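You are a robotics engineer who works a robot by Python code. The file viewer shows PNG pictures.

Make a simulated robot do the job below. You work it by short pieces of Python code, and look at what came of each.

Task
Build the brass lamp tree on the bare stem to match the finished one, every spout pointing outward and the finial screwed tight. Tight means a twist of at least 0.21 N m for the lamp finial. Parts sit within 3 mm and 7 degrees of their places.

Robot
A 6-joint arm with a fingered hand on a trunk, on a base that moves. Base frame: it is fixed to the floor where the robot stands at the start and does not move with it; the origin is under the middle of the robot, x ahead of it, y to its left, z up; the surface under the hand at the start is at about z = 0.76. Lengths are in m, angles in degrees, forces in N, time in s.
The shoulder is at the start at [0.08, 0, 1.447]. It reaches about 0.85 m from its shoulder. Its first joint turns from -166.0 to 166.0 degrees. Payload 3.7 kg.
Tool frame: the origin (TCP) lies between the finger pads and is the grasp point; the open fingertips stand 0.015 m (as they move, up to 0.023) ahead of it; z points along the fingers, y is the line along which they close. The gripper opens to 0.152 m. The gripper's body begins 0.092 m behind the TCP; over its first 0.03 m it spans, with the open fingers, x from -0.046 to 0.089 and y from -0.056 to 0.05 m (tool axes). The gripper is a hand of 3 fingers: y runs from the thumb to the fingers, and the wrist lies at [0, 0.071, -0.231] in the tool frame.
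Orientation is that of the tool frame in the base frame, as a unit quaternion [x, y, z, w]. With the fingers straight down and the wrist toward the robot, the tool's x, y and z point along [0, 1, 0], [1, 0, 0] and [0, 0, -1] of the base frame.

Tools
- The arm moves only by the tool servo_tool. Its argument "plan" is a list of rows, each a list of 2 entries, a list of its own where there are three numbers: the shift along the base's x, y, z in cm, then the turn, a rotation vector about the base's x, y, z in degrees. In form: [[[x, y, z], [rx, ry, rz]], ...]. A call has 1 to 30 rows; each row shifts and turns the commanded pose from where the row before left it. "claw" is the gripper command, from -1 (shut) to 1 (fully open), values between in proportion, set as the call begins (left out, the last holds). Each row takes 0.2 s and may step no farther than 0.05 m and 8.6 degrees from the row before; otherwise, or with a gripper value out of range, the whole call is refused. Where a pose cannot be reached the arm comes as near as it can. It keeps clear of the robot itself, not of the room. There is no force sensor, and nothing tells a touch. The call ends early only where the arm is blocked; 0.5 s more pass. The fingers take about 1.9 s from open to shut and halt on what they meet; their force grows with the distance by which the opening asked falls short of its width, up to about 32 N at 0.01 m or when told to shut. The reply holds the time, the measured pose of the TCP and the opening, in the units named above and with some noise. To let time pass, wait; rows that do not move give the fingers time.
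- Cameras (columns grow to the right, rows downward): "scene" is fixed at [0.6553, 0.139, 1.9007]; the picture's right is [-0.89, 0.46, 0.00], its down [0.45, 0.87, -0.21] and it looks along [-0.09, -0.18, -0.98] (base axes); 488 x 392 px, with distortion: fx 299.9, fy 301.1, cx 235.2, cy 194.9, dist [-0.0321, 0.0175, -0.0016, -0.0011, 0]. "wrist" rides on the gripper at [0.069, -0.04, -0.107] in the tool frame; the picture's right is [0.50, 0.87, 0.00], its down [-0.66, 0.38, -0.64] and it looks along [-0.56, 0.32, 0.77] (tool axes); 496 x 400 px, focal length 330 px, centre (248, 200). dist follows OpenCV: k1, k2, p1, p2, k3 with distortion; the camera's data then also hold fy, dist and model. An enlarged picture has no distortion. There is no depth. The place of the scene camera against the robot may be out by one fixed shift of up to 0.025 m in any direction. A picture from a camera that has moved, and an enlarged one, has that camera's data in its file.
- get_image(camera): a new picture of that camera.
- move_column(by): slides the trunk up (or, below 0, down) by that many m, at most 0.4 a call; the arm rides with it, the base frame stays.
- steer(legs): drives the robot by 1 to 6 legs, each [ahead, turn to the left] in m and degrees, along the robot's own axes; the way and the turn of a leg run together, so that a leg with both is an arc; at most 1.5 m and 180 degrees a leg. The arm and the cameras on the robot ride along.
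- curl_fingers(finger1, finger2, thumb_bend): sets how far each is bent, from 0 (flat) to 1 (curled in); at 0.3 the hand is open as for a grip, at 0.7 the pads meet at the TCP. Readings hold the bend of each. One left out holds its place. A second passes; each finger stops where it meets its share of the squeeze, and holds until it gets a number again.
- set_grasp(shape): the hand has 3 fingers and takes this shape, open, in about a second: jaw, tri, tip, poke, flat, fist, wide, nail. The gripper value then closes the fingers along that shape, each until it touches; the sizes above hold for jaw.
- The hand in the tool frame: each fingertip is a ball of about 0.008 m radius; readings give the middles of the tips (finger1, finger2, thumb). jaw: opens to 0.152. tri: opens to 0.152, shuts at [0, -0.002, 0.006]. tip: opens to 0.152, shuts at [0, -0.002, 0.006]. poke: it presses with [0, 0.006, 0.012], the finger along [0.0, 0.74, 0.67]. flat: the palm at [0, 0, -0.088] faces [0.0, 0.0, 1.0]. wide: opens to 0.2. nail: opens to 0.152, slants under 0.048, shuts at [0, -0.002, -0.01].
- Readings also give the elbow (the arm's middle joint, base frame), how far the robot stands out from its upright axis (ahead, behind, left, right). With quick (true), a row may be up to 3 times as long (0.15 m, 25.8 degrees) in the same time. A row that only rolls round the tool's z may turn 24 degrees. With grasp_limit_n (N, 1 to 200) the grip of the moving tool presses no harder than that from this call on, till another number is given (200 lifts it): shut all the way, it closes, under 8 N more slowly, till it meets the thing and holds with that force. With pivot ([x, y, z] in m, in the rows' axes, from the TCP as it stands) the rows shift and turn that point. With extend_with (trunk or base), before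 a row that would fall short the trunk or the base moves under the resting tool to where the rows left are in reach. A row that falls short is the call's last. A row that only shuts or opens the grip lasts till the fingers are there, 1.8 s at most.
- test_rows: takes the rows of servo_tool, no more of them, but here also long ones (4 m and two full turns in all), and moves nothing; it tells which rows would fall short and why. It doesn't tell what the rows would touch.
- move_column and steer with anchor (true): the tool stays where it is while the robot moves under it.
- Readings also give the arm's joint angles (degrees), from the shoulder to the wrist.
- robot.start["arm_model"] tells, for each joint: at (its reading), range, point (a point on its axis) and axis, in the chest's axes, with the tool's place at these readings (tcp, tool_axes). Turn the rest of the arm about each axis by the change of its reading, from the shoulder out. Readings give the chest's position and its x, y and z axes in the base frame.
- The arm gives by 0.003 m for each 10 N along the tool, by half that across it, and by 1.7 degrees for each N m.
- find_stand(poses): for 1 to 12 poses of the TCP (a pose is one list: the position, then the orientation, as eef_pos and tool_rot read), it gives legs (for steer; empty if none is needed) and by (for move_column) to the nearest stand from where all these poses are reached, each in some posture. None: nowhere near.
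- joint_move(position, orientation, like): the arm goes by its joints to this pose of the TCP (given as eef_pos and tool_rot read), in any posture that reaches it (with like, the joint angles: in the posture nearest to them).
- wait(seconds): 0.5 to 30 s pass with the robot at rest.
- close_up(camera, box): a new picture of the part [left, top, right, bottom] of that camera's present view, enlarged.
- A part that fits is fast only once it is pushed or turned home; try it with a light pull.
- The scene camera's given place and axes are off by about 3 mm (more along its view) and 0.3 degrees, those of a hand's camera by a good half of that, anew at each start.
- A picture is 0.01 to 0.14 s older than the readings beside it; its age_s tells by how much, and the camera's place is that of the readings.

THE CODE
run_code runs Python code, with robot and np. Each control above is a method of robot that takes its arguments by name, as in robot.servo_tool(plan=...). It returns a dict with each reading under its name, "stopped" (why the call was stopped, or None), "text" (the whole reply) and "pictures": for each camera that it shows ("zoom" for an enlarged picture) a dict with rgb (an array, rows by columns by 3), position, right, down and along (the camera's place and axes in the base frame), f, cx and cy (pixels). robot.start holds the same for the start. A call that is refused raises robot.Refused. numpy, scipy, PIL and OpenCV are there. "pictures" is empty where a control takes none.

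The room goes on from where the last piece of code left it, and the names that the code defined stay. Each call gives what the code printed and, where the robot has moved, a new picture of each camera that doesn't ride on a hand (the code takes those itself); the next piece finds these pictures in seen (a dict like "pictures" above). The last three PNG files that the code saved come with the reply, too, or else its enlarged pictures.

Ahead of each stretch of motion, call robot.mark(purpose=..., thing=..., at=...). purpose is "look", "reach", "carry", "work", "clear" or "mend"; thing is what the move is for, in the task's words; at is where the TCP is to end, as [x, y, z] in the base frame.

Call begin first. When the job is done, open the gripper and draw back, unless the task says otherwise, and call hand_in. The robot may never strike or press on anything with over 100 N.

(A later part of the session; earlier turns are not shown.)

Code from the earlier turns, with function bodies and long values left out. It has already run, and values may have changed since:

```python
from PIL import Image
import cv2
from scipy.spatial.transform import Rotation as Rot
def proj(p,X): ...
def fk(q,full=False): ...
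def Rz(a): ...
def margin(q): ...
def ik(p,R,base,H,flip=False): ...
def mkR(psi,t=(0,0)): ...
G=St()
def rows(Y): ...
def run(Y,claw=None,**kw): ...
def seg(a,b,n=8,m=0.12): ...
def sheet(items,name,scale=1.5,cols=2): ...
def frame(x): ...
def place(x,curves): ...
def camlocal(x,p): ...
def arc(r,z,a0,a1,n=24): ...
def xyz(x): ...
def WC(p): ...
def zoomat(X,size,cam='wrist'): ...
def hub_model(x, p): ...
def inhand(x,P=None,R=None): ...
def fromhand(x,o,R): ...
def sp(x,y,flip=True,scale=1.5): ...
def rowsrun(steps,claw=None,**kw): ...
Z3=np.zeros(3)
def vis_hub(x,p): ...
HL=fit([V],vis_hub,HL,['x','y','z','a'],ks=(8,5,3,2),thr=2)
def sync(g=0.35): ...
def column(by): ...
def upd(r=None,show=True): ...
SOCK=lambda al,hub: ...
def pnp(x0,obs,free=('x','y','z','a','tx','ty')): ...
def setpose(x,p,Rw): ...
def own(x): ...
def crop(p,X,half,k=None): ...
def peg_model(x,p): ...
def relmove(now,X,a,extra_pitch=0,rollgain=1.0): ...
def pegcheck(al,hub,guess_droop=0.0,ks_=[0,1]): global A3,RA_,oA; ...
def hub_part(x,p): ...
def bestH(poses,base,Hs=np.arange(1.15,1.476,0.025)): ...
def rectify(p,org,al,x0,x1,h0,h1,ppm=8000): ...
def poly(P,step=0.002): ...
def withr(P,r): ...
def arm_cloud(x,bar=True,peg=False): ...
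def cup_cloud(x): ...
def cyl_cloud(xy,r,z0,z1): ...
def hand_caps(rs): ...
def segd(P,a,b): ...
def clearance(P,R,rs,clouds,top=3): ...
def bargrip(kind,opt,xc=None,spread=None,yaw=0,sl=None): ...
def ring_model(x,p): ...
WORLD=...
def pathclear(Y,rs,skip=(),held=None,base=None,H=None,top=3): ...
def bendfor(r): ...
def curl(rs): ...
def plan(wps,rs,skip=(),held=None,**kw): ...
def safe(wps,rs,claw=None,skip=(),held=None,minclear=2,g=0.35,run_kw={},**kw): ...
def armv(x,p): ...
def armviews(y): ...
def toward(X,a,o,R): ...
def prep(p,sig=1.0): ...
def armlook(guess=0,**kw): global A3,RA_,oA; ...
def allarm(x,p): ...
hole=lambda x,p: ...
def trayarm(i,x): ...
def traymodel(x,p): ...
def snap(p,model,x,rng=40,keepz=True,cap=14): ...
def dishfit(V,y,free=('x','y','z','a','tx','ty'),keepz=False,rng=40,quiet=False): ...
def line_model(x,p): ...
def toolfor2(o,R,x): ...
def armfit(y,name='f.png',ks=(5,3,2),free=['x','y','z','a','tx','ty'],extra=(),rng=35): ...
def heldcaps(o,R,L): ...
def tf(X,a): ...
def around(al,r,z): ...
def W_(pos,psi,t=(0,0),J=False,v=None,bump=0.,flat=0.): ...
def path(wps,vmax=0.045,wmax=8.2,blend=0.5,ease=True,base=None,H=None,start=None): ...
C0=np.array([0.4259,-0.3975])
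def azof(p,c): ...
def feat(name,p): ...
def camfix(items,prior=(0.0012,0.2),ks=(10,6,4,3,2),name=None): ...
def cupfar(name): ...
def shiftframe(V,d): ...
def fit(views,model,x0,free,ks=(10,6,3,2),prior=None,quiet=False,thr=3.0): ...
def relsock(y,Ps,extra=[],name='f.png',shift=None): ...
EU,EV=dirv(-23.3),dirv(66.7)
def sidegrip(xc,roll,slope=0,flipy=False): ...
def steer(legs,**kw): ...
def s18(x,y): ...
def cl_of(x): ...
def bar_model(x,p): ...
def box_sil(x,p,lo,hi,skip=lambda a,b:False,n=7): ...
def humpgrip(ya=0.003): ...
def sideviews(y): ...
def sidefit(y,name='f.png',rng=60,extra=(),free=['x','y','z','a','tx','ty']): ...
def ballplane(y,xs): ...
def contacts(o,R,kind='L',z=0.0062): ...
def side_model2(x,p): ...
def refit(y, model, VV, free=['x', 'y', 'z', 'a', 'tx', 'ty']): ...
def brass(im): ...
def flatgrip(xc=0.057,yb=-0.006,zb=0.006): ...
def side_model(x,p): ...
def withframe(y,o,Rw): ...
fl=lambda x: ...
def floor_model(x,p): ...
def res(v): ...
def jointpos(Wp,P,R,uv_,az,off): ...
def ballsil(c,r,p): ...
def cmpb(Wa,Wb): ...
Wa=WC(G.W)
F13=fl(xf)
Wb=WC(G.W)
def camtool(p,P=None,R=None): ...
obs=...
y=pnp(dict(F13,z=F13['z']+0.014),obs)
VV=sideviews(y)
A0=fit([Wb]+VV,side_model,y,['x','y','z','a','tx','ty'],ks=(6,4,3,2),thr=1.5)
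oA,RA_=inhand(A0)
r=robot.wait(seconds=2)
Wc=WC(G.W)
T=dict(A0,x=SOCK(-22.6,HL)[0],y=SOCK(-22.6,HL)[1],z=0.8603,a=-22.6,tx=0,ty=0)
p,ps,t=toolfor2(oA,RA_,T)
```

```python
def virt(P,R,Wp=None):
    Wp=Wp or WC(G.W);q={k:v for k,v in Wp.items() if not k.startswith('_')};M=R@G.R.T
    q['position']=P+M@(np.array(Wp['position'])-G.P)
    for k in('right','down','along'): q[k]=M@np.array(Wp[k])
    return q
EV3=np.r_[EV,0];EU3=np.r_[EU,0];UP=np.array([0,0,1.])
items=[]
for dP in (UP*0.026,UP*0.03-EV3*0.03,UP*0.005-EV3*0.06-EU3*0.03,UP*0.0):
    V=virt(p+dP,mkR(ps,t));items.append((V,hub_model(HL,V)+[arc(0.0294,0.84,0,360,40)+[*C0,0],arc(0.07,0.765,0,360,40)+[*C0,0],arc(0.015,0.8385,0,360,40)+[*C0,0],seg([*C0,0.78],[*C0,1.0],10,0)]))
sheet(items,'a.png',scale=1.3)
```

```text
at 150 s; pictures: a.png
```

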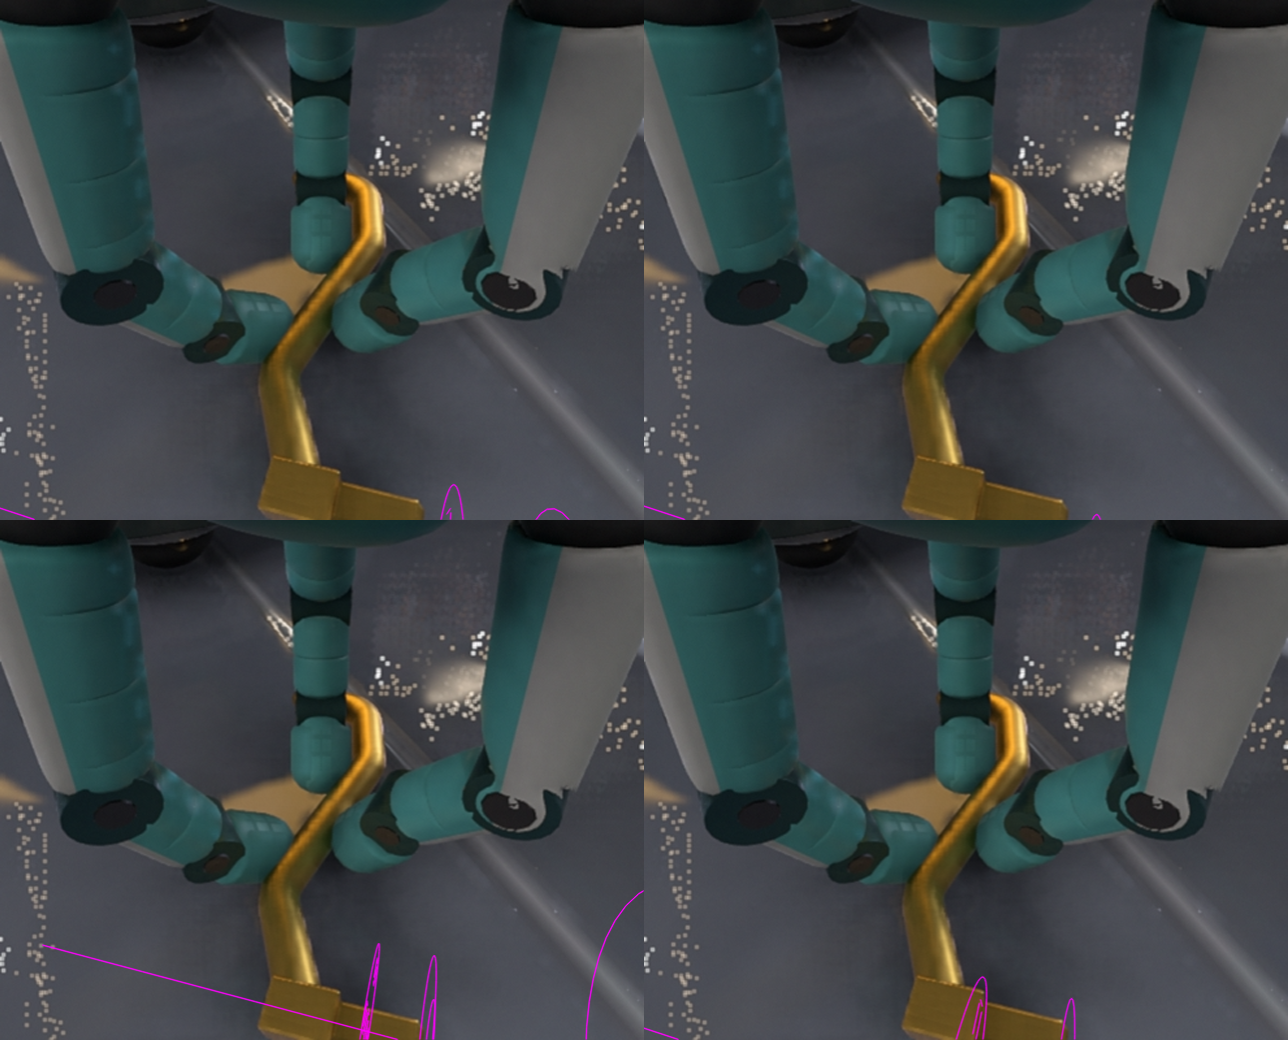

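```python
robot.mark(purpose='carry',thing='long arm',at=[float(x) for x in p])
r=column(0.38);print(r['fingertips'])
def benchclear(Y,rs,held=None,base=None,H=None):
    base=base or G.base;H=H or G.H;worst=(9,)
    for n,y in enumerate(Y):
        P=y[:3];R=mkR(y[3],y[4:]);caps=[(nm,P+R@a,P+R@b,r) for nm,a,b,r in hand_caps(rs)];q=ik(P,R,base,H)
        if q is not None:
            _,_,Pj,_=fk(q,True);Pj=Pj@Rz(base[2]).T+[base[0],base[1],H];caps+=[('fore',Pj[4],Pj[5],0.055),('elbow',Pj[3],Pj[4],0.07),('upper',Pj[2],Pj[3],0.07)]
        if held is not None: caps+=[('held',P+R@a,P+R@b,r) for a,b,r in held]
        for nm,a,b,r in caps:
            X=a+(b-a)*np.linspace(0,1,6)[:,None];d=np.linalg.norm(np.maximum(np.c_[0.445-X[:,:2]@EU,-0.347-X[:,:2]@EV,X[:,2]-0.76],0),axis=1).min()-r
            if d<worst[0]: worst=(round(float(d),3),nm,n)
    print('  bench',worst);return worst[0]
RS=[0.0196,0.0196,0.0132];HE=heldcaps(oA,RA_,0.1142)
wps=[W_(p+UP*0.03-EV3*0.17,ps,t,J=True),W_(p+UP*0.034-EV3*0.012,ps,t,v=0.03)]
Y,ok,c=plan(wps,RS,held=HE,blend=1.0);benchclear(Y,RS,HE);print(Y[::3].round(3))
R_=rows(Y);print(len(R_));print(robot.test_rows(plan=R_[:30])['text'])
```

```text
t=155.3 P=[ 0.2905 -1.0232  0.4109] psi=-171.5 tilt=[0.1 0.2] w=0.0134 H=1.100 q=[-33, 17, 0, 48, 38, -37, 120]
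  lag mm/deg [ 1.5 -1.7  1.5] [ 0.26 -0.05  0.12]
[[0.0167, 0.01, 0.0054], [-0.017, 0.0102, 0.0057], [0.0005, -0.0132, 0.0063]]
rows 33 min margin 20.8 end margin 40.1 max joint step 7.4 max tilt 95.2
  clear mm [(7.7, 'hubL', 'held', 33), (8.1, 'stem', 'held', 33), (27.5, 'L157', 'held', 33)]
  bench (0.064, 'held', 22)
[[   0.29    -1.022    0.41  -171.616    0.071    0.133]
 [   0.336   -1.019    0.443 -153.905   -6.862   -5.825]
 [   0.394   -1.004    0.49  -132.926  -12.478  -16.58 ]
 [   0.45    -0.972    0.544 -111.955  -13.556  -30.27 ]
 [   0.496   -0.924    0.604  -90.492   -8.963  -44.986]
 [   0.527   -0.863    0.669  -67.904    1.956  -58.379]
 [   0.537   -0.793    0.735  -43.44    19.179  -67.571]
 [   0.524   -0.721    0.798  -16.317   41.474  -69.188]
 [   0.488   -0.654    0.854   14.021   65.522  -60.02 ]
 [   0.439   -0.587    0.9     47.288   85.896  -39.324]
 [   0.463   -0.504    0.908   52.129   88.243  -35.698]
 [   0.489   -0.445    0.91    52.132   88.244  -35.696]]
33
every row is in reach
fingertips at the last pose, as now bent (base frame): [[0.454, -0.496, 0.923], [0.484, -0.508, 0.914], [0.464, -0.498, 0.897]]
at 155 s; pictures: scene
```

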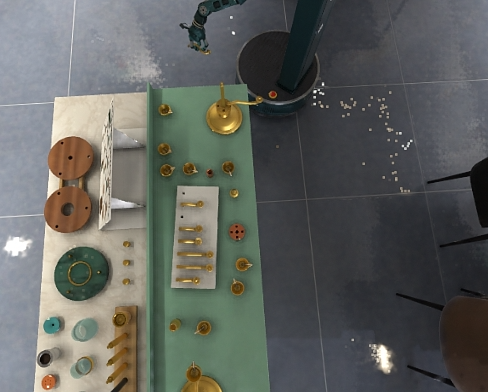

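```python
wps=[W_(p+UP*0.035-EV3*0.15,ps,t,J=True,bump=0.05),W_(p+UP*0.034-EV3*0.010,ps,t,v=0.04)]
Y,ok,c=plan(wps,RS,held=HE,blend=1.2,wmax=8.5,vmax=0.048);bc=benchclear(Y,RS,HE)
assert ok and c>5 and bc>0.06
Wb=WC(G.W)
r=run(Y);sync(0.35);print(r['fingertips'], 'reach' in r['text'])
Wc=WC(G.W);A1=fromhand(A0,oA,RA_)
Zs=zoomat(np.r_[C0+0.04*EU,0.88],0.3,'scene')
HLm=dict(HL,bottom=0)
sheet([(Wc,side_model(A1,Wc)+hub_model(HL,Wc)),cmpb(Wb,Wc),(Zs,side_model(A1,Zs)+hub_model(HLm,Zs)),Zs],'a.png',scale=1.7)
```

```text
rows 30 min margin 22.1 end margin 40.5 max joint step 9.1 max tilt 95.2
  clear mm [(7.1, 'stem', 'held', 30), (8.0, 'hubL', 'held', 30), (27.1, 'L157', 'held', 30)]
  bench (0.077, 'held', 20)
t=161.8 P=[ 0.4889 -0.447   0.9115] psi=52.1 tilt=[ 88.4 -35.7] w=0.0129 H=1.099 q=[-82, 52, 0, 55, 48, -75, -39]
  lag mm/deg [-0.7 -2.8  1.9] [0.22 0.22 0.18]
[[0.0167, 0.01, 0.0054], [-0.017, 0.0102, 0.0057], [0.0005, -0.0132, 0.0063]] False
at 162 s; pictures: scene, a.png
```

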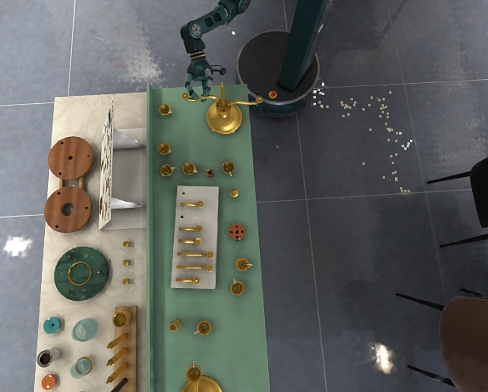

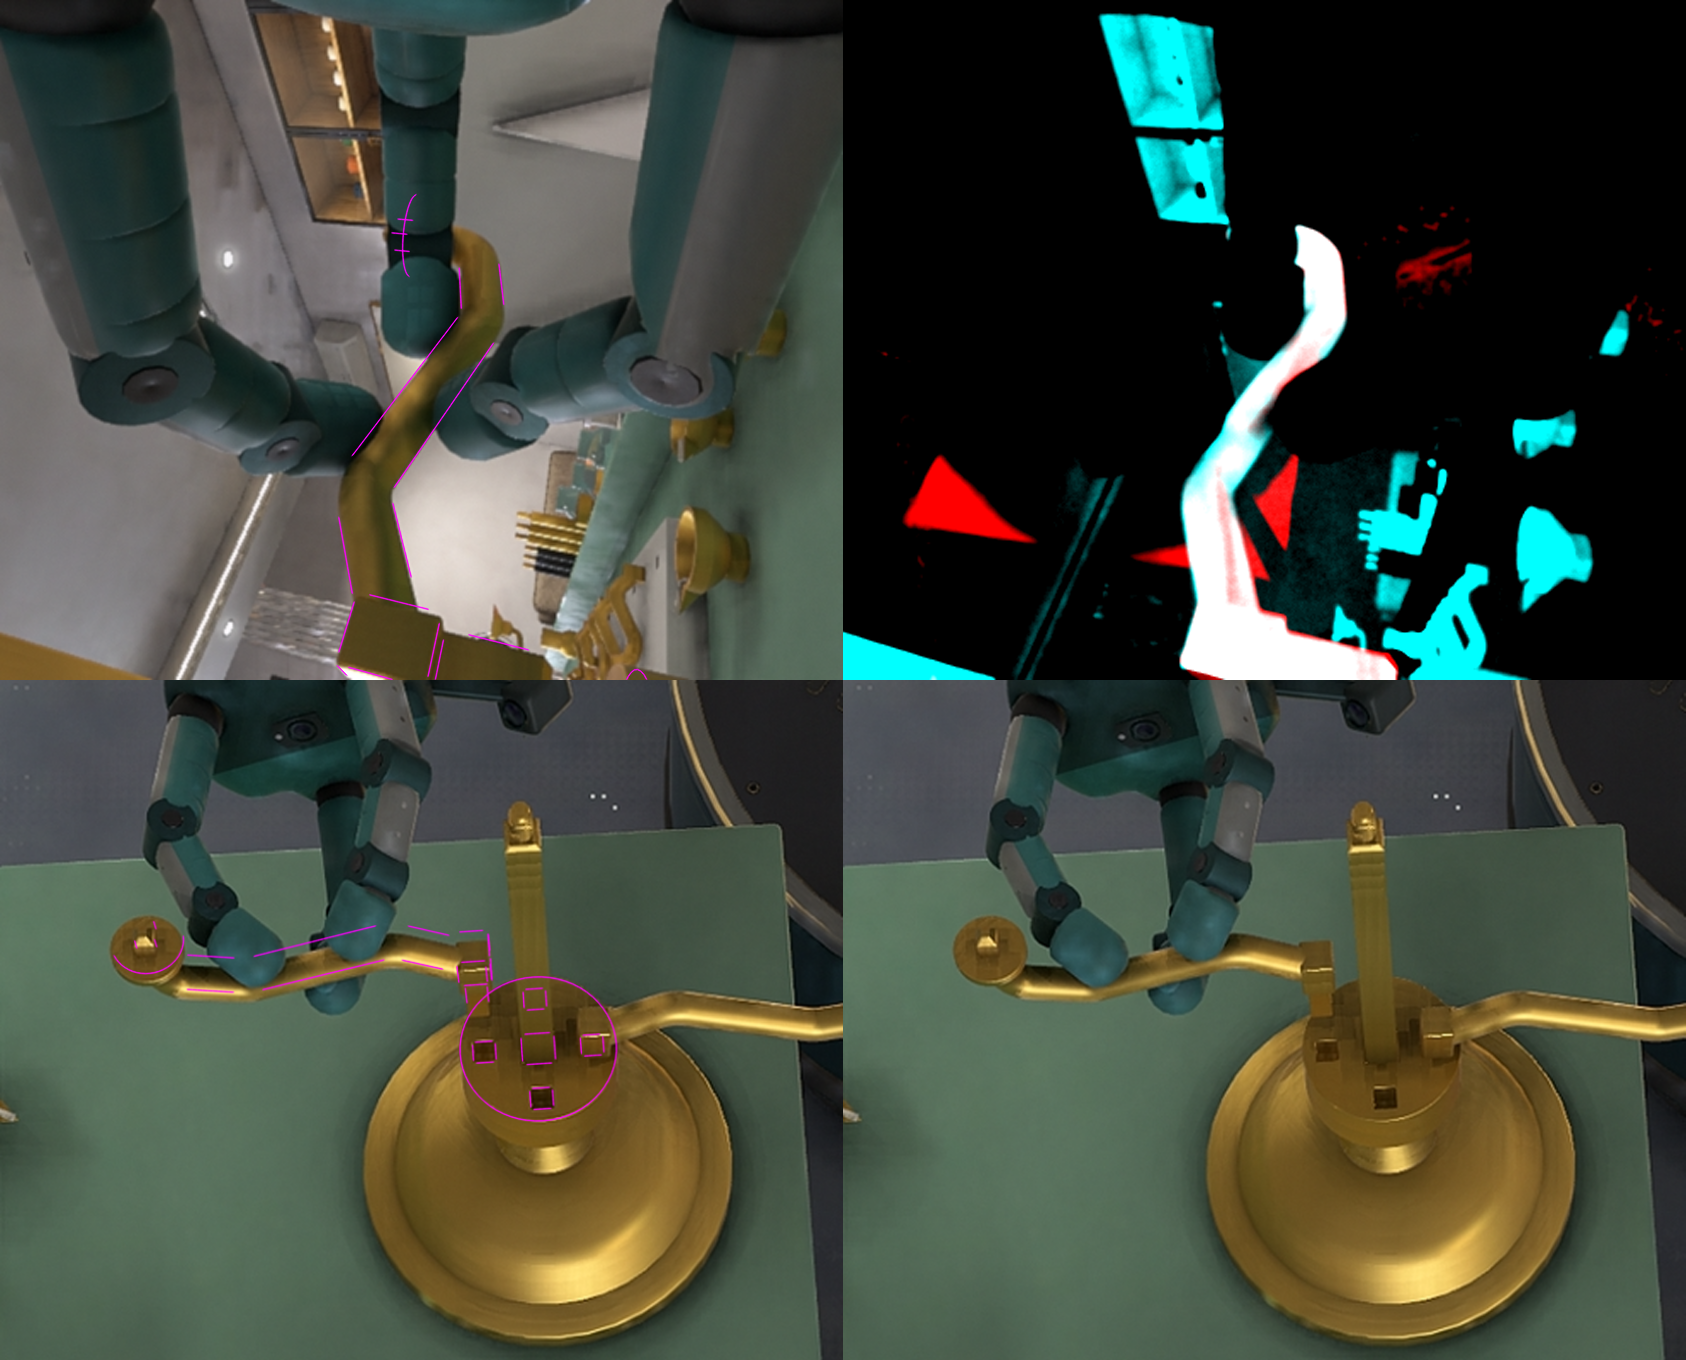

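```python
def top_model(x,p):
    L=x['L'];cs=side_model(x,p)
    if p['position'][2]>1.8:
        pw=x['pw']/2
        cs+=place(x,[np.array([L,0,0])+arc(x['Rd'],x['hd'],0,350,36)])
    return cs
def sviews(y,sz=(0.085,0.085)):
    o,R=frame(y);return [zoomat(o+R@[0.008,0,0.0],sz[0],'scene')]
Zs=zoomat(np.r_[C0+0.07*EU,0.88],0.2,'scene')
print(Zs['f'],Zs['rgb'].shape)
hm=lambda x,p:[c for c in top_model(x,p) if np.linalg.norm(c.mean(0)-frame(x)[0])<0.03]
a=snap(Zs,hm,A1,keepz=True,rng=14);print(frame(a)[0]-frame(A1)[0])
y=dict(A1,x=a['x'],y=a['y'],a=A1['a']-2)
y=fit([Zs],top_model,y,['x','y','a','tx','ty'],ks=(5,4,3,2),thr=1.5,prior={'tx':2,'ty':2})
VV=sideviews(A1)
A2=fit([Zs,VV[0],VV[2]],top_model,y,['x','y','z','a','tx','ty'],ks=(8,5,3,2),thr=1.5)
H2=fit([Zs],vis_hub,dict(HL,ks=[0,1]),['x','y','a'],ks=(3,2),thr=1.5)
print('own',own(A2),own(y),own(A1))
sheet([(Zs,top_model(y,Zs)+vis_hub(H2,Zs)),(Zs,top_model(A2,Zs)),(VV[0],top_model(A2,VV[0])),(VV[2],top_model(A2,VV[2]))],'a.png',scale=1.7)
```

```text
1777.2 (392, 488, 3)
[0.0015 0.0031 0.    ]
{'x': 0.4415, 'y': -0.4151, 'a': -22.2143, 'tx': -2.0957, 'ty': 0.174} ['122/236']
{'x': 0.4409, 'y': -0.4163, 'z': 0.8965, 'a': -23.0592, 'tx': -4.2251, 'ty': 2.2962} ['100/236', '43/200', '35/200']
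{'x': 0.4256, 'y': -0.3981, 'a': -22.1734} ['77/100']
own [-4.79  0.46] [-2.01 -0.63] [0.16 0.04]
at 162 s; pictures: a.png
```

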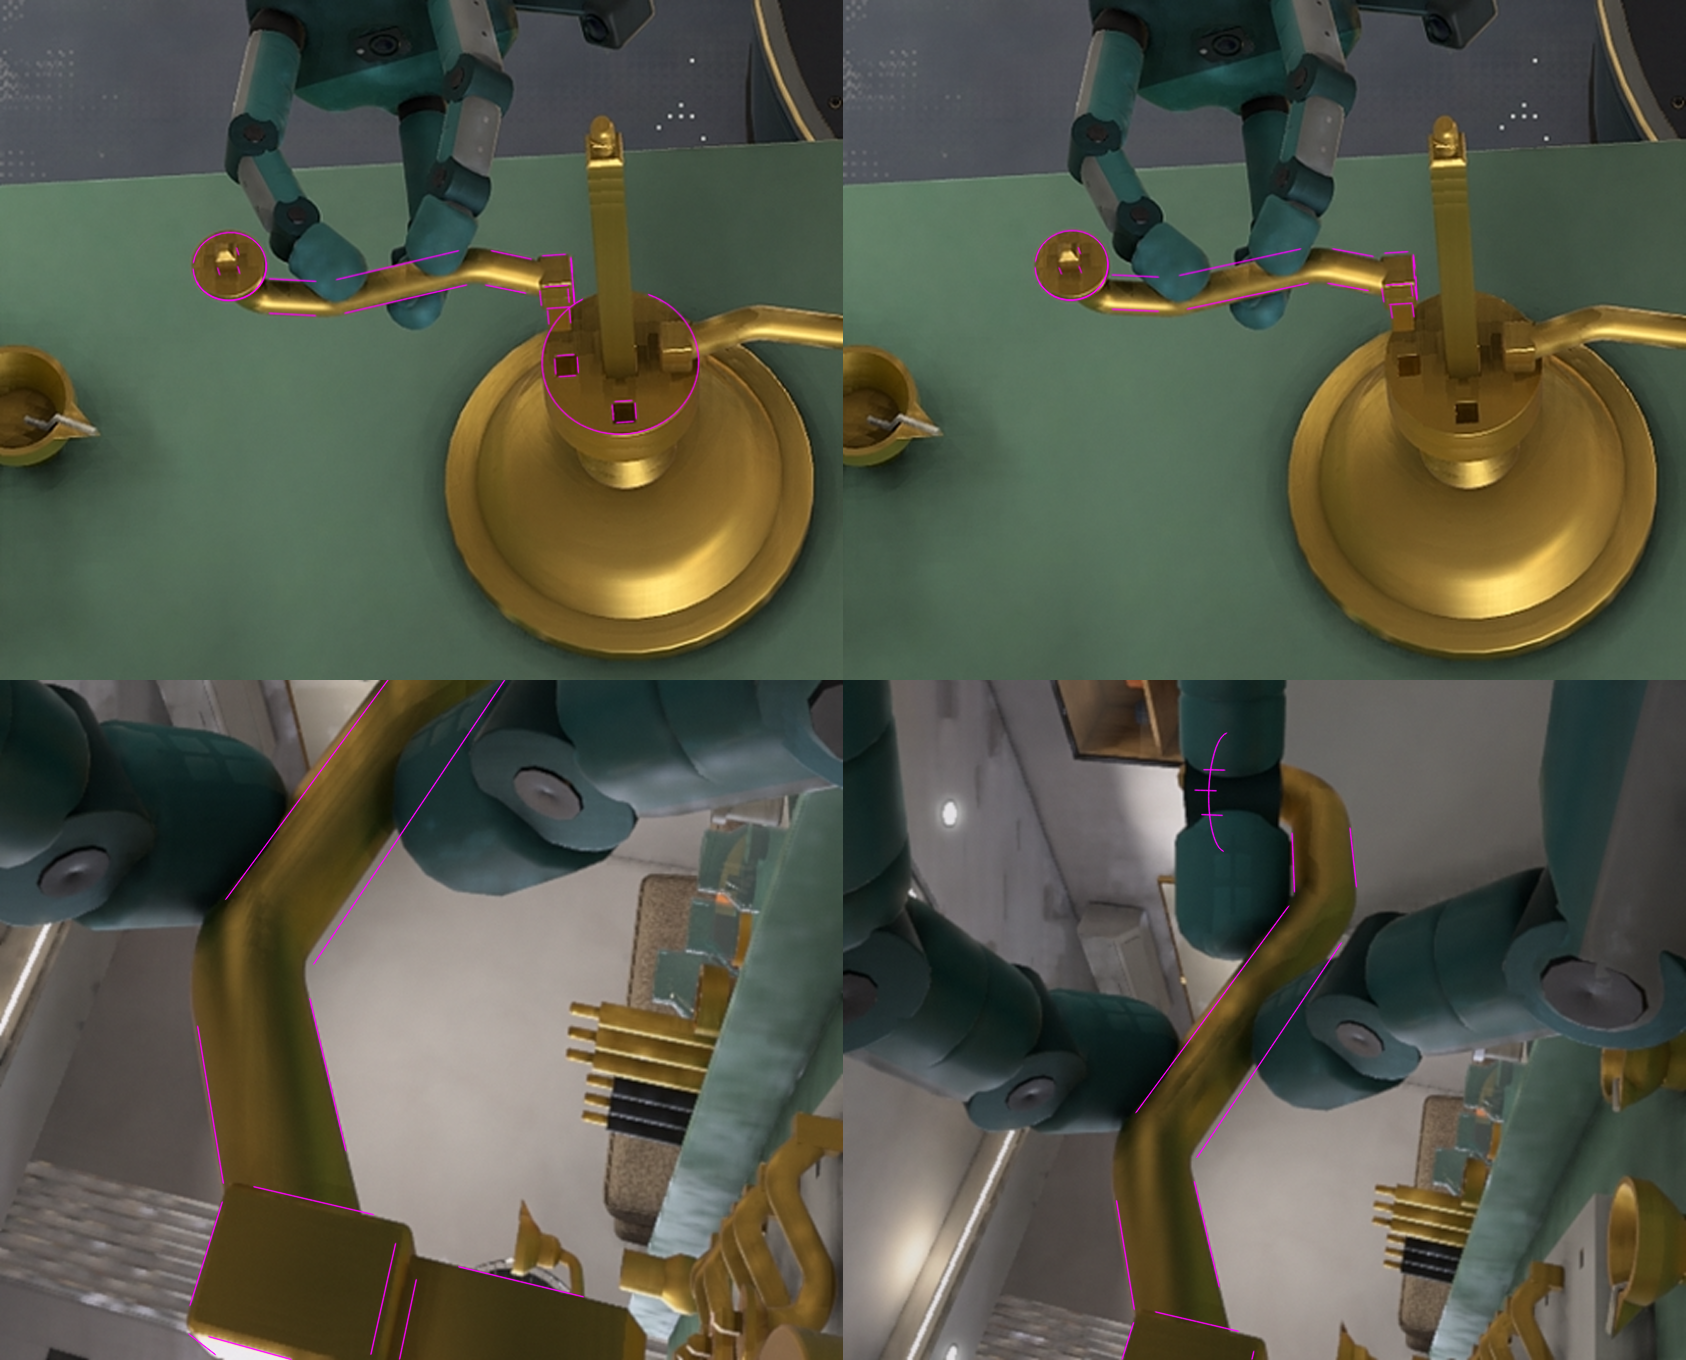

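```python
def peg_model(x,p):
    cv=camlocal(x.get('vis',x),p);sy=np.sign(cv[1]);pw=0.004
    return place(x,[seg([-pw,sy*pw,-x.get('pe',0.0195)],[pw,sy*pw,-x.get('pe',0.0195)],8,0.2)])
def top_model2(x,p): return top_model(x,p)+peg_model(x,p)
def big(p,X,n=40,curves=(),s=8):
    c=proj(p,X)[0];l,t=int(c[0]-n),int(c[1]-n);im=cv2.resize(p['rgb'][t:t+2*n,l:l+2*n],None,fx=s,fy=s,interpolation=cv2.INTER_CUBIC)
    im=np.clip(255*(im/255.)**0.7*1.1,0,255).astype(np.uint8).copy()
    for cv in curves:
        q=(proj(p,cv)-[l,t]+0.5)*s-0.5;cv2.polylines(im,[np.round(q*16).astype(np.int32)],False,(255,0,255),1,cv2.LINE_AA,4)
    return im
y2=fit([Zs],top_model2,A2,['x','y','a','tx','ty'],ks=(5,4,3,2),thr=1.5,prior={'ty':3});print(own(y2))
o,R=frame(y2)
ims=[big(Zs,o+R@[0.005,0,-0.012],36),big(Zs,o+R@[0.005,0,-0.012],36,top_model2(y2,Zs)),big(Zs,o+R@[0.10,0,0.025],36,top_model2(y2,Zs))]
Image.fromarray(np.concatenate(ims,1)).save('a.png')
yw=fit([VV[0],VV[2]],side_model,A2,['x','y','z','a','tx','ty'],ks=(8,5,3,2),thr=1.5);print(own(yw),inhand(yw)[0],oA)
```

```text
{'x': 0.441, 'y': -0.4161, 'a': -23.1569, 'tx': -6.9077, 'ty': 2.1451} ['125/244']
[-7.19 -0.74]
{'x': 0.4405, 'y': -0.4172, 'z': 0.8963, 'a': -23.3209, 'tx': -0.5157, 'ty': 0.5171} ['58/200', '41/200']
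[-0.68  0.27] [ 0.0495 -0.0308  0.008 ] [ 0.0495 -0.031   0.0072]
at 162 s; pictures: a.png
```

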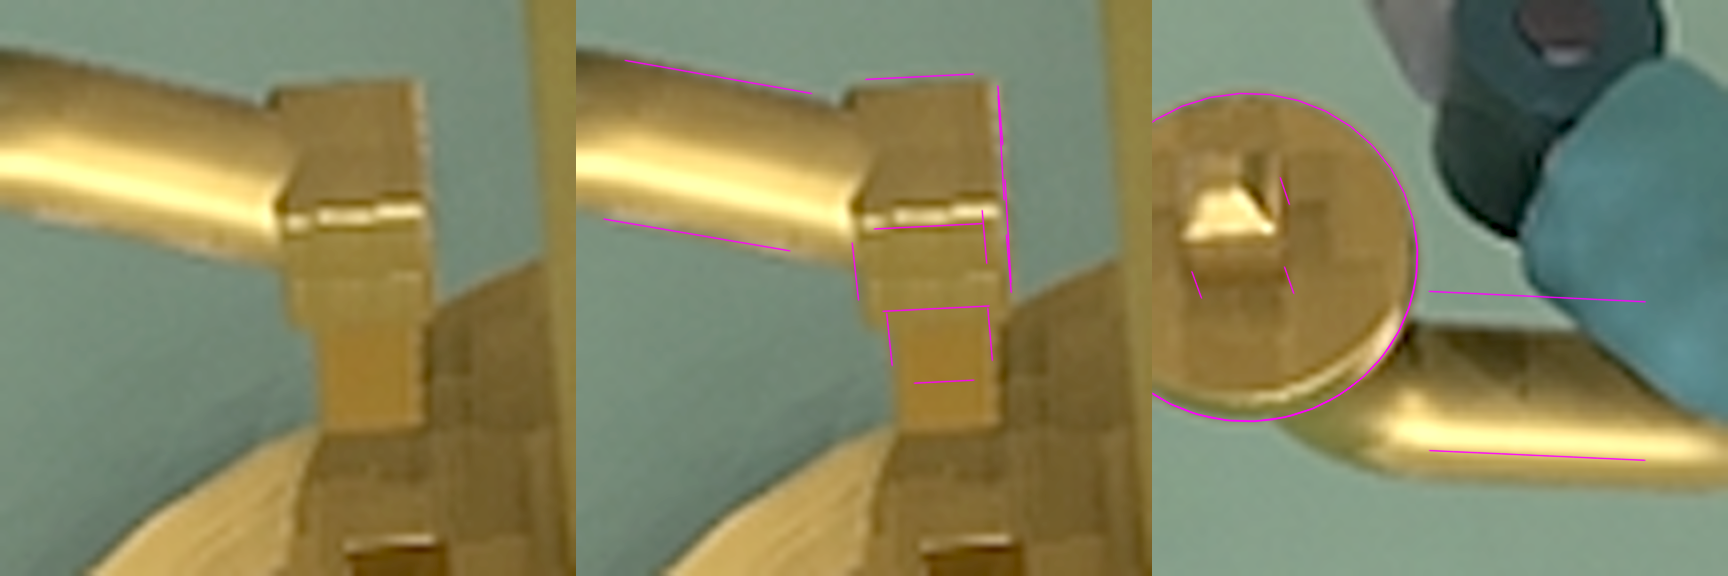

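```python
def rollpose(x,roll,pitch=0,about=(0,0,0.016)):
    o,R=frame(x);c=o+R@about;R2=Rz(x['a'])@Rot.from_rotvec([roll,pitch,0],degrees=True).as_matrix();return setpose(x,c-R2@about,R2)
y3=rollpose(y2,4.0);y3['a']=-21
y3=snap(Zs,hm,y3,keepz=True,rng=4)
y3=fit([Zs],top_model2,y3,['x','y','a'],ks=(5,3),thr=1.5)
y3=fit([Zs],top_model2,y3,['x','y','a','tx','ty'],ks=(3,2),thr=1.5,prior={'ty':1,'tx':3});print(own(y3))
o,R=frame(y3)
ims=[big(Zs,o+R@[0.005,0,-0.012],36,top_model2(y3,Zs)),big(Zs,o+R@[0.05,0,0.015],36,top_model2(y3,Zs)),big(Zs,o+R@[0.10,0,0.025],36,top_model2(y3,Zs))]
Image.fromarray(np.concatenate(ims,1)).save('a.png')
y4=fit([VV[0],VV[2]],side_model,y3,['x','y','z','a','tx','ty'],ks=(16,12,8,5,3,2),thr=1.5);print(own(y4),inhand(y4)[0])
```

```text
{'x': 0.442, 'y': -0.414, 'a': -21.0141} ['114/244']
{'x': 0.4418, 'y': -0.4144, 'a': -21.9053, 'tx': -0.184, 'ty': -0.7251} ['121/230']
[ 0.1  -0.74]
{'x': 0.4405, 'y': -0.4172, 'z': 0.8963, 'a': -23.3126, 'tx': -0.4913, 'ty': 0.5088} ['56/200', '41/200']
[-0.65  0.27] [ 0.0495 -0.0308  0.008 ]
at 162 s; pictures: a.png
```

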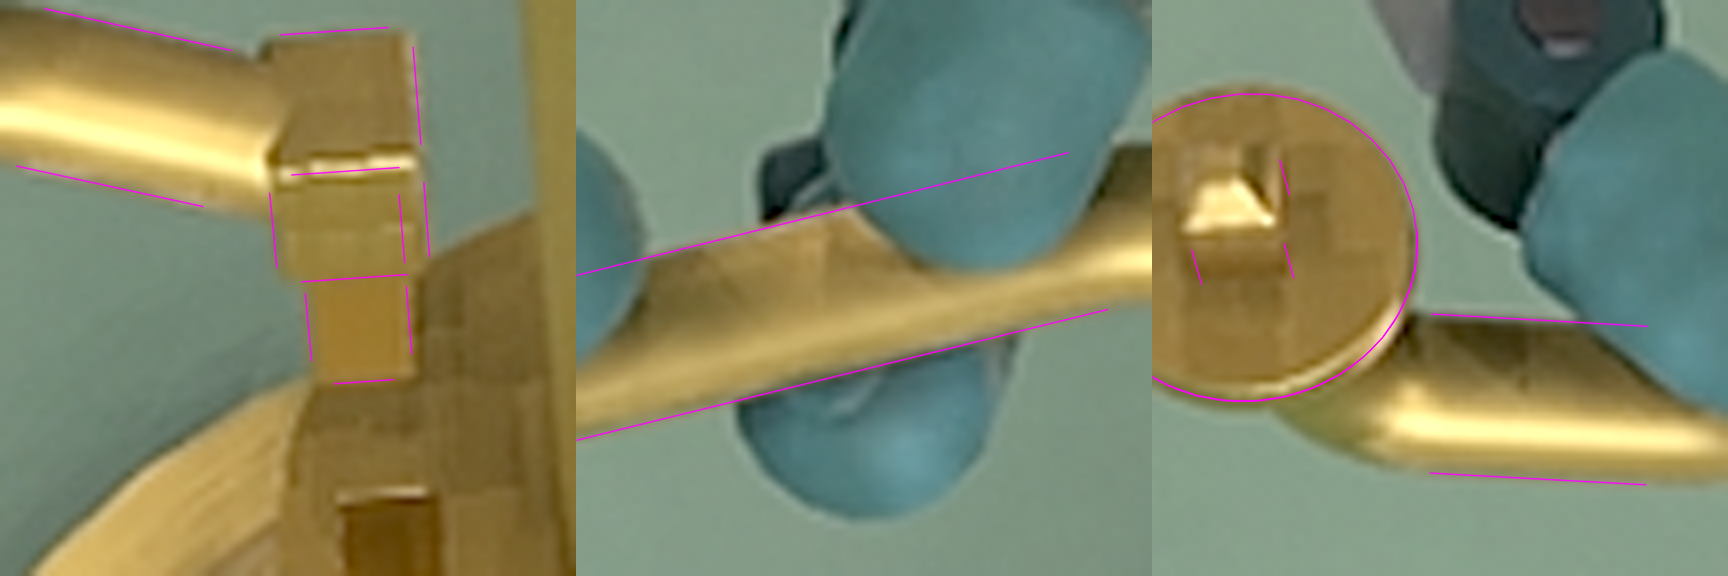

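```python
S_=SOCK(H2['a'],H2);d=np.r_[S_[:2]-[y3['x'],y3['y']],-0.0110];print(d)
r=rowsrun([(d*[0.6,0.6,0.3],Z3),(d*[0.4,0.4,0.45],Z3),(d*[0,0,0.25],Z3)])
Zs=zoomat(np.r_[C0+0.07*EU,0.88],0.2,'scene')
y5=dict(y3,x=y3['x']+d[0],y=y3['y']+d[1],z=y3['z']+d[2])
y5=fit([Zs],top_model2,y5,['x','y','a'],ks=(4,3,2),thr=1.5)
H2=fit([Zs],vis_hub,dict(HL,ks=[1]),['x','y'],ks=(3,2),thr=1.5)
oA,RA_=inhand(y4,*G.prev) if hasattr(G,'prev') else (np.array([0.0495,-0.0308,0.008]),RA_)
A1=fromhand(A0,oA,RA_);Zw=zoomat(frame(A1)[0]+[0,0,-0.02],0.06)
o,R=frame(y5)
Image.fromarray(np.concatenate([big(Zs,o+R@[-0.003,0,-0.015],36),big(Zs,o+R@[-0.003,0,-0.015],36,top_model2(y5,Zs)+hub_model(dict(H2,bottom=0),Zs))],1)).save('a.png')
sheet([Zw,(Zw,side_model(A1,Zw)+hub_model(HL,Zw))],'b.png',scale=1.7)
print(xyz(A1),xyz(y5),SOCK(H2['a'],H2))
```

```text
[ 0.0026  0.0087 -0.011 ]
t=162.6 P=[ 0.4944 -0.4366  0.9005] psi=52.1 tilt=[ 88.2 -35.9] w=0.0129 H=1.099 q=[-82, 54, 0, 49, 48, -71, -42]
  cmd [  0.4918  -0.4358   0.8996  52.2077  88.3223 -35.6328] lag mm [2.1 0.  0.3]
{'x': 0.4461, 'y': -0.4047, 'a': -22.0038} ['121/230']
{'x': 0.4255, 'y': -0.3981} ['58/80']
[ 0.4461 -0.4067  0.8851] [ 0.4461 -0.4047  0.8854] [ 0.4443 -0.4059  0.8603]
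at 163 s; pictures: scene, a.png, b.png
```

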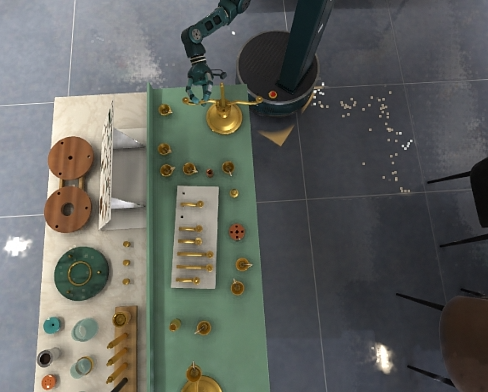

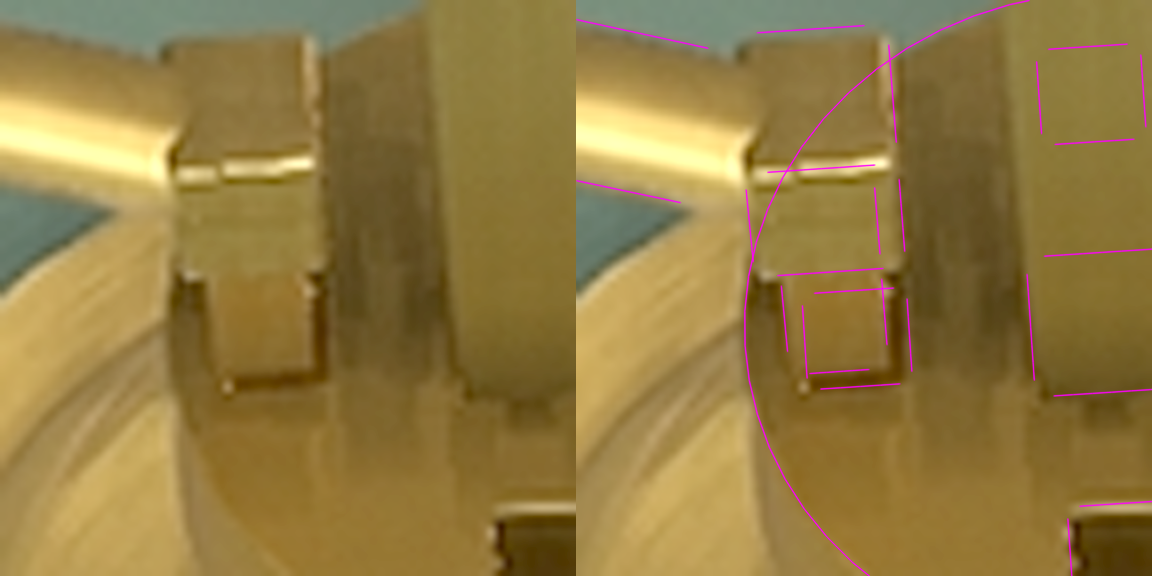

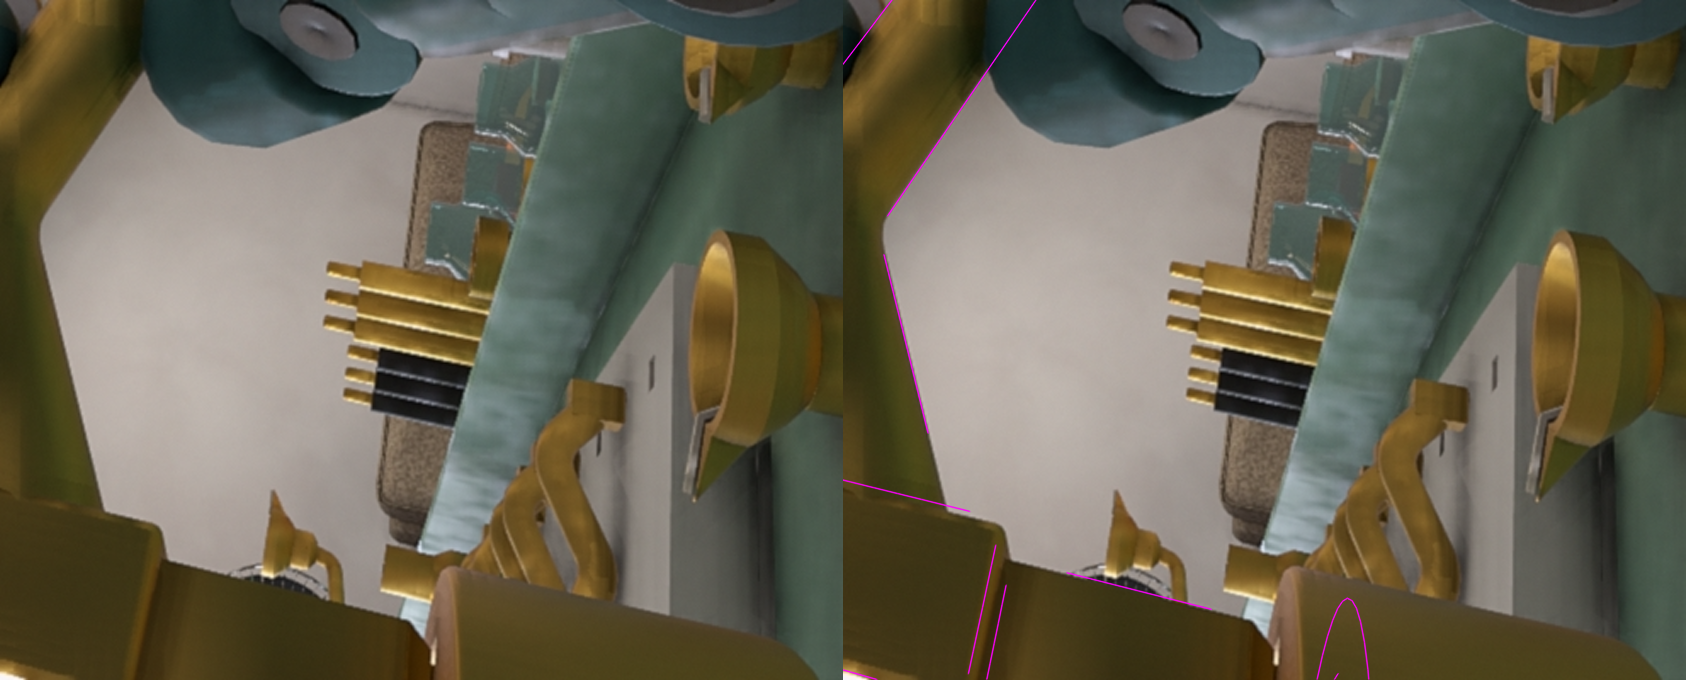

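```python
robot.mark(purpose='work',thing='long arm',at=[float(x) for x in G.cmd[:3]-[0,0,0.022]])
Wb=WC(G.W)
r=rowsrun([(-EU3*0.0012,Z3),([0,0,-0.002],Z3),([0,0,-0.002],Z3)]);print(r['fingertips'])
Zs=zoomat(np.r_[C0+0.07*EU,0.88],0.2,'scene');Wc=WC(G.W)
A1=fromhand(A0,oA,RA_);Zw=zoomat(frame(A1)[0]+[0,0,-0.02],0.06)
Image.fromarray(big(Zs,o+R@[-0.003,0,-0.015],36)).save('a.png')
sheet([(Zw,side_model(A1,Zw)),cmpb(Wb,Wc)],'b.png',scale=1.5)
```

```text
t=163.7 P=[ 0.4935 -0.4369  0.8972] psi=52.0 tilt=[ 88.4 -36. ] w=0.013 H=1.099 q=[-82, 53, 0, 49, 48, -71, -42]
  cmd [  0.4907  -0.4353   0.8956  52.2077  88.3223 -35.6328] lag mm [ 2.9 -1.3  1.4]
[[0.0168, 0.0096, 0.0065], [-0.017, 0.0102, 0.0057], [0.0005, -0.0132, 0.0063]]
at 164 s; pictures: scene, a.png, b.png
```

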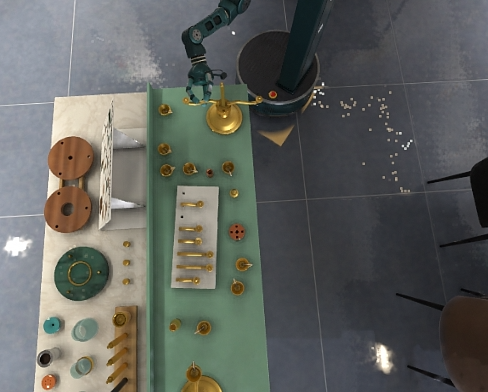

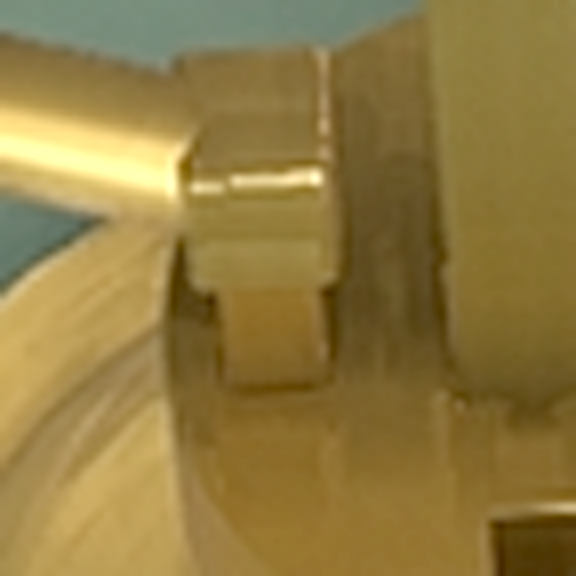

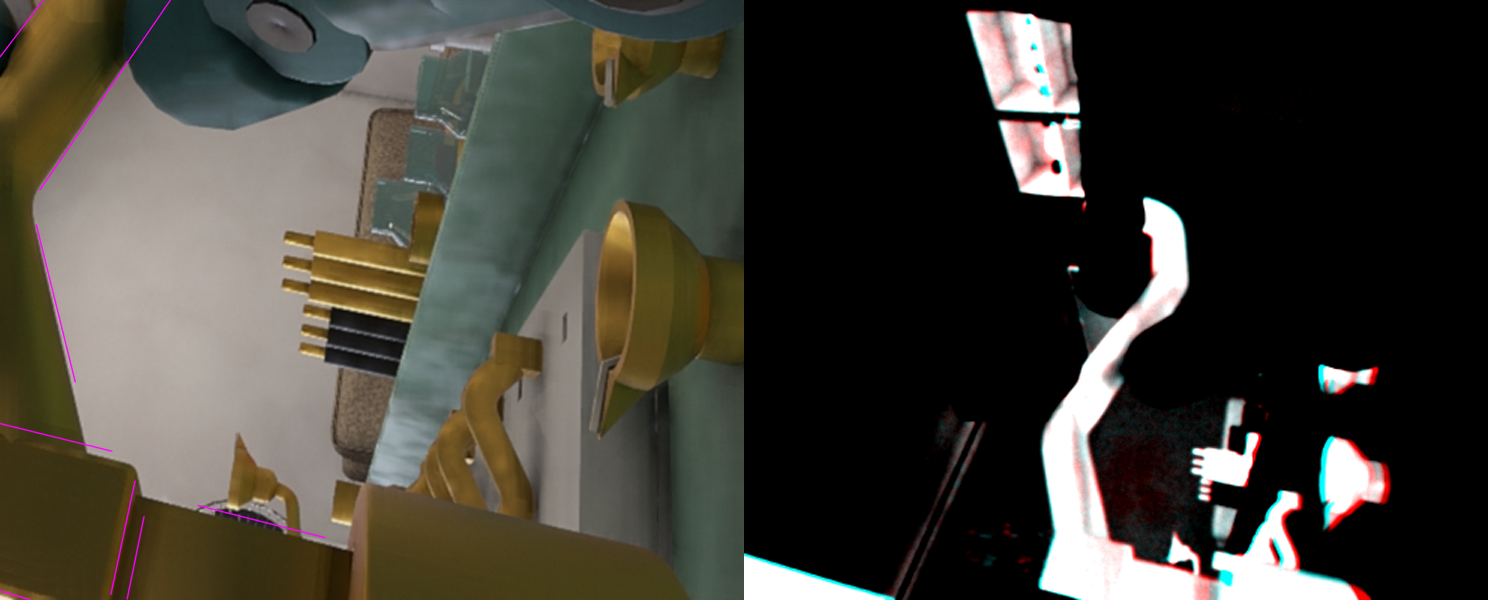

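```python
r=rowsrun([([0,0,-0.003],Z3)]*3);print(r['fingertips'])
Zs=zoomat(np.r_[C0+0.07*EU,0.88],0.2,'scene');Wc=WC(G.W)
A1=fromhand(A0,oA,RA_);Zw=zoomat(frame(A1)[0]+[0,0,-0.02],0.06)
sheet([(Zw,side_model(A1,Zw)),cmpb(Wb,Wc)],'b.png',scale=1.5)
```

```text
t=164.8 P=[ 0.4929 -0.4351  0.8858] psi=52.1 tilt=[ 88.3 -35.9] w=0.0128 H=1.099 q=[-82, 53, 0, 47, 49, -70, -43]
  cmd [  0.4907  -0.4353   0.8866  52.2077  88.3223 -35.6328] lag mm [ 1.8  0.1 -0.6]
[[0.0156, 0.0099, 0.006], [-0.017, 0.0102, 0.0057], [0.0005, -0.0132, 0.0063]]
at 165 s; pictures: scene, b.png
```

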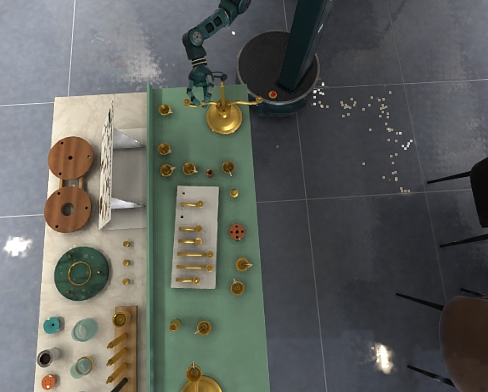

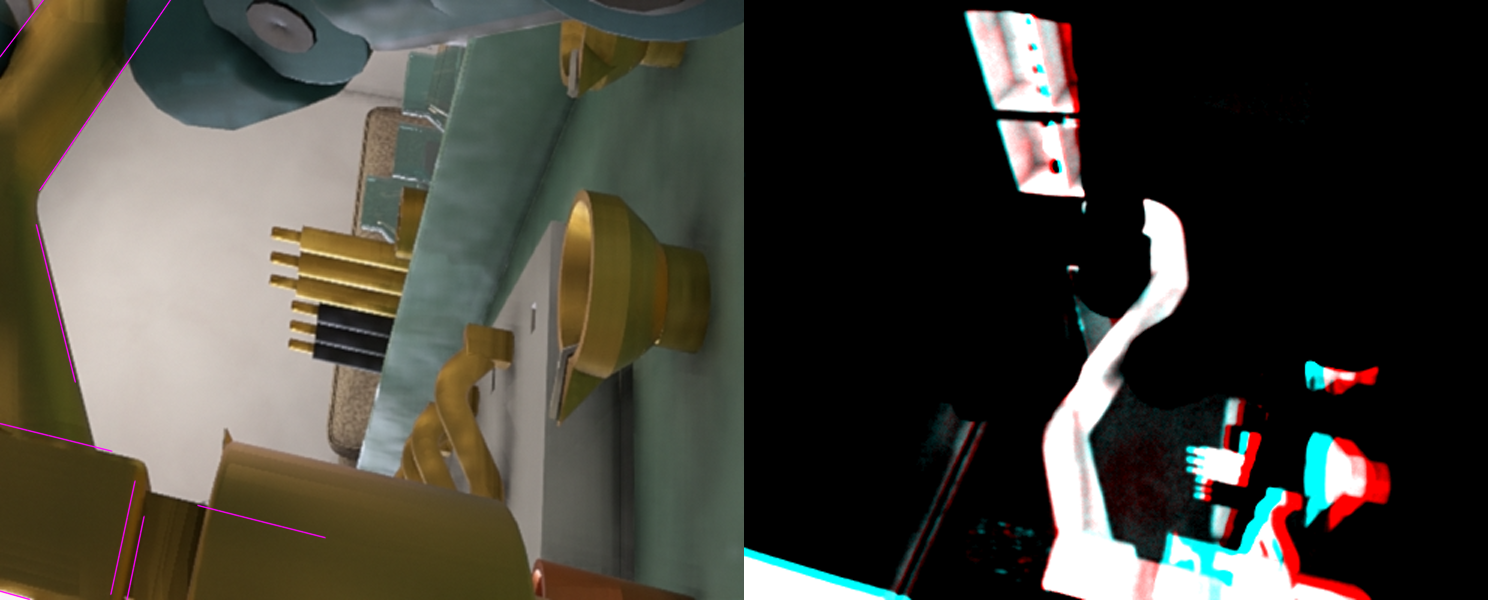

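```python
r=rowsrun([([0,0,-0.004],Z3),([0,0,-0.0035],Z3)]);print(r['fingertips'])
Zs=zoomat(np.r_[C0+0.0*EU,0.87],0.2,'scene');Wc=WC(G.W)
A1=fromhand(A0,oA,RA_);Zw=zoomat(frame(A1)[0]+[0,0,-0.01],0.06)
sheet([(Zw,side_model(A1,Zw)),Zs],'b.png',scale=1.7)
```

```text
t=165.5 P=[ 0.4928 -0.4359  0.8797] psi=52.1 tilt=[ 88.3 -35.8] w=0.0128 H=1.099 q=[-82, 53, 0, 46, 49, -69, -45]
  cmd [  0.4907  -0.4353   0.8791  52.2077  88.3223 -35.6328] lag mm [ 1.5 -0.1  0.1]
[[0.0156, 0.0099, 0.006], [-0.017, 0.0102, 0.0057], [0.0005, -0.0132, 0.0063]]
at 166 s; pictures: scene, b.png
```

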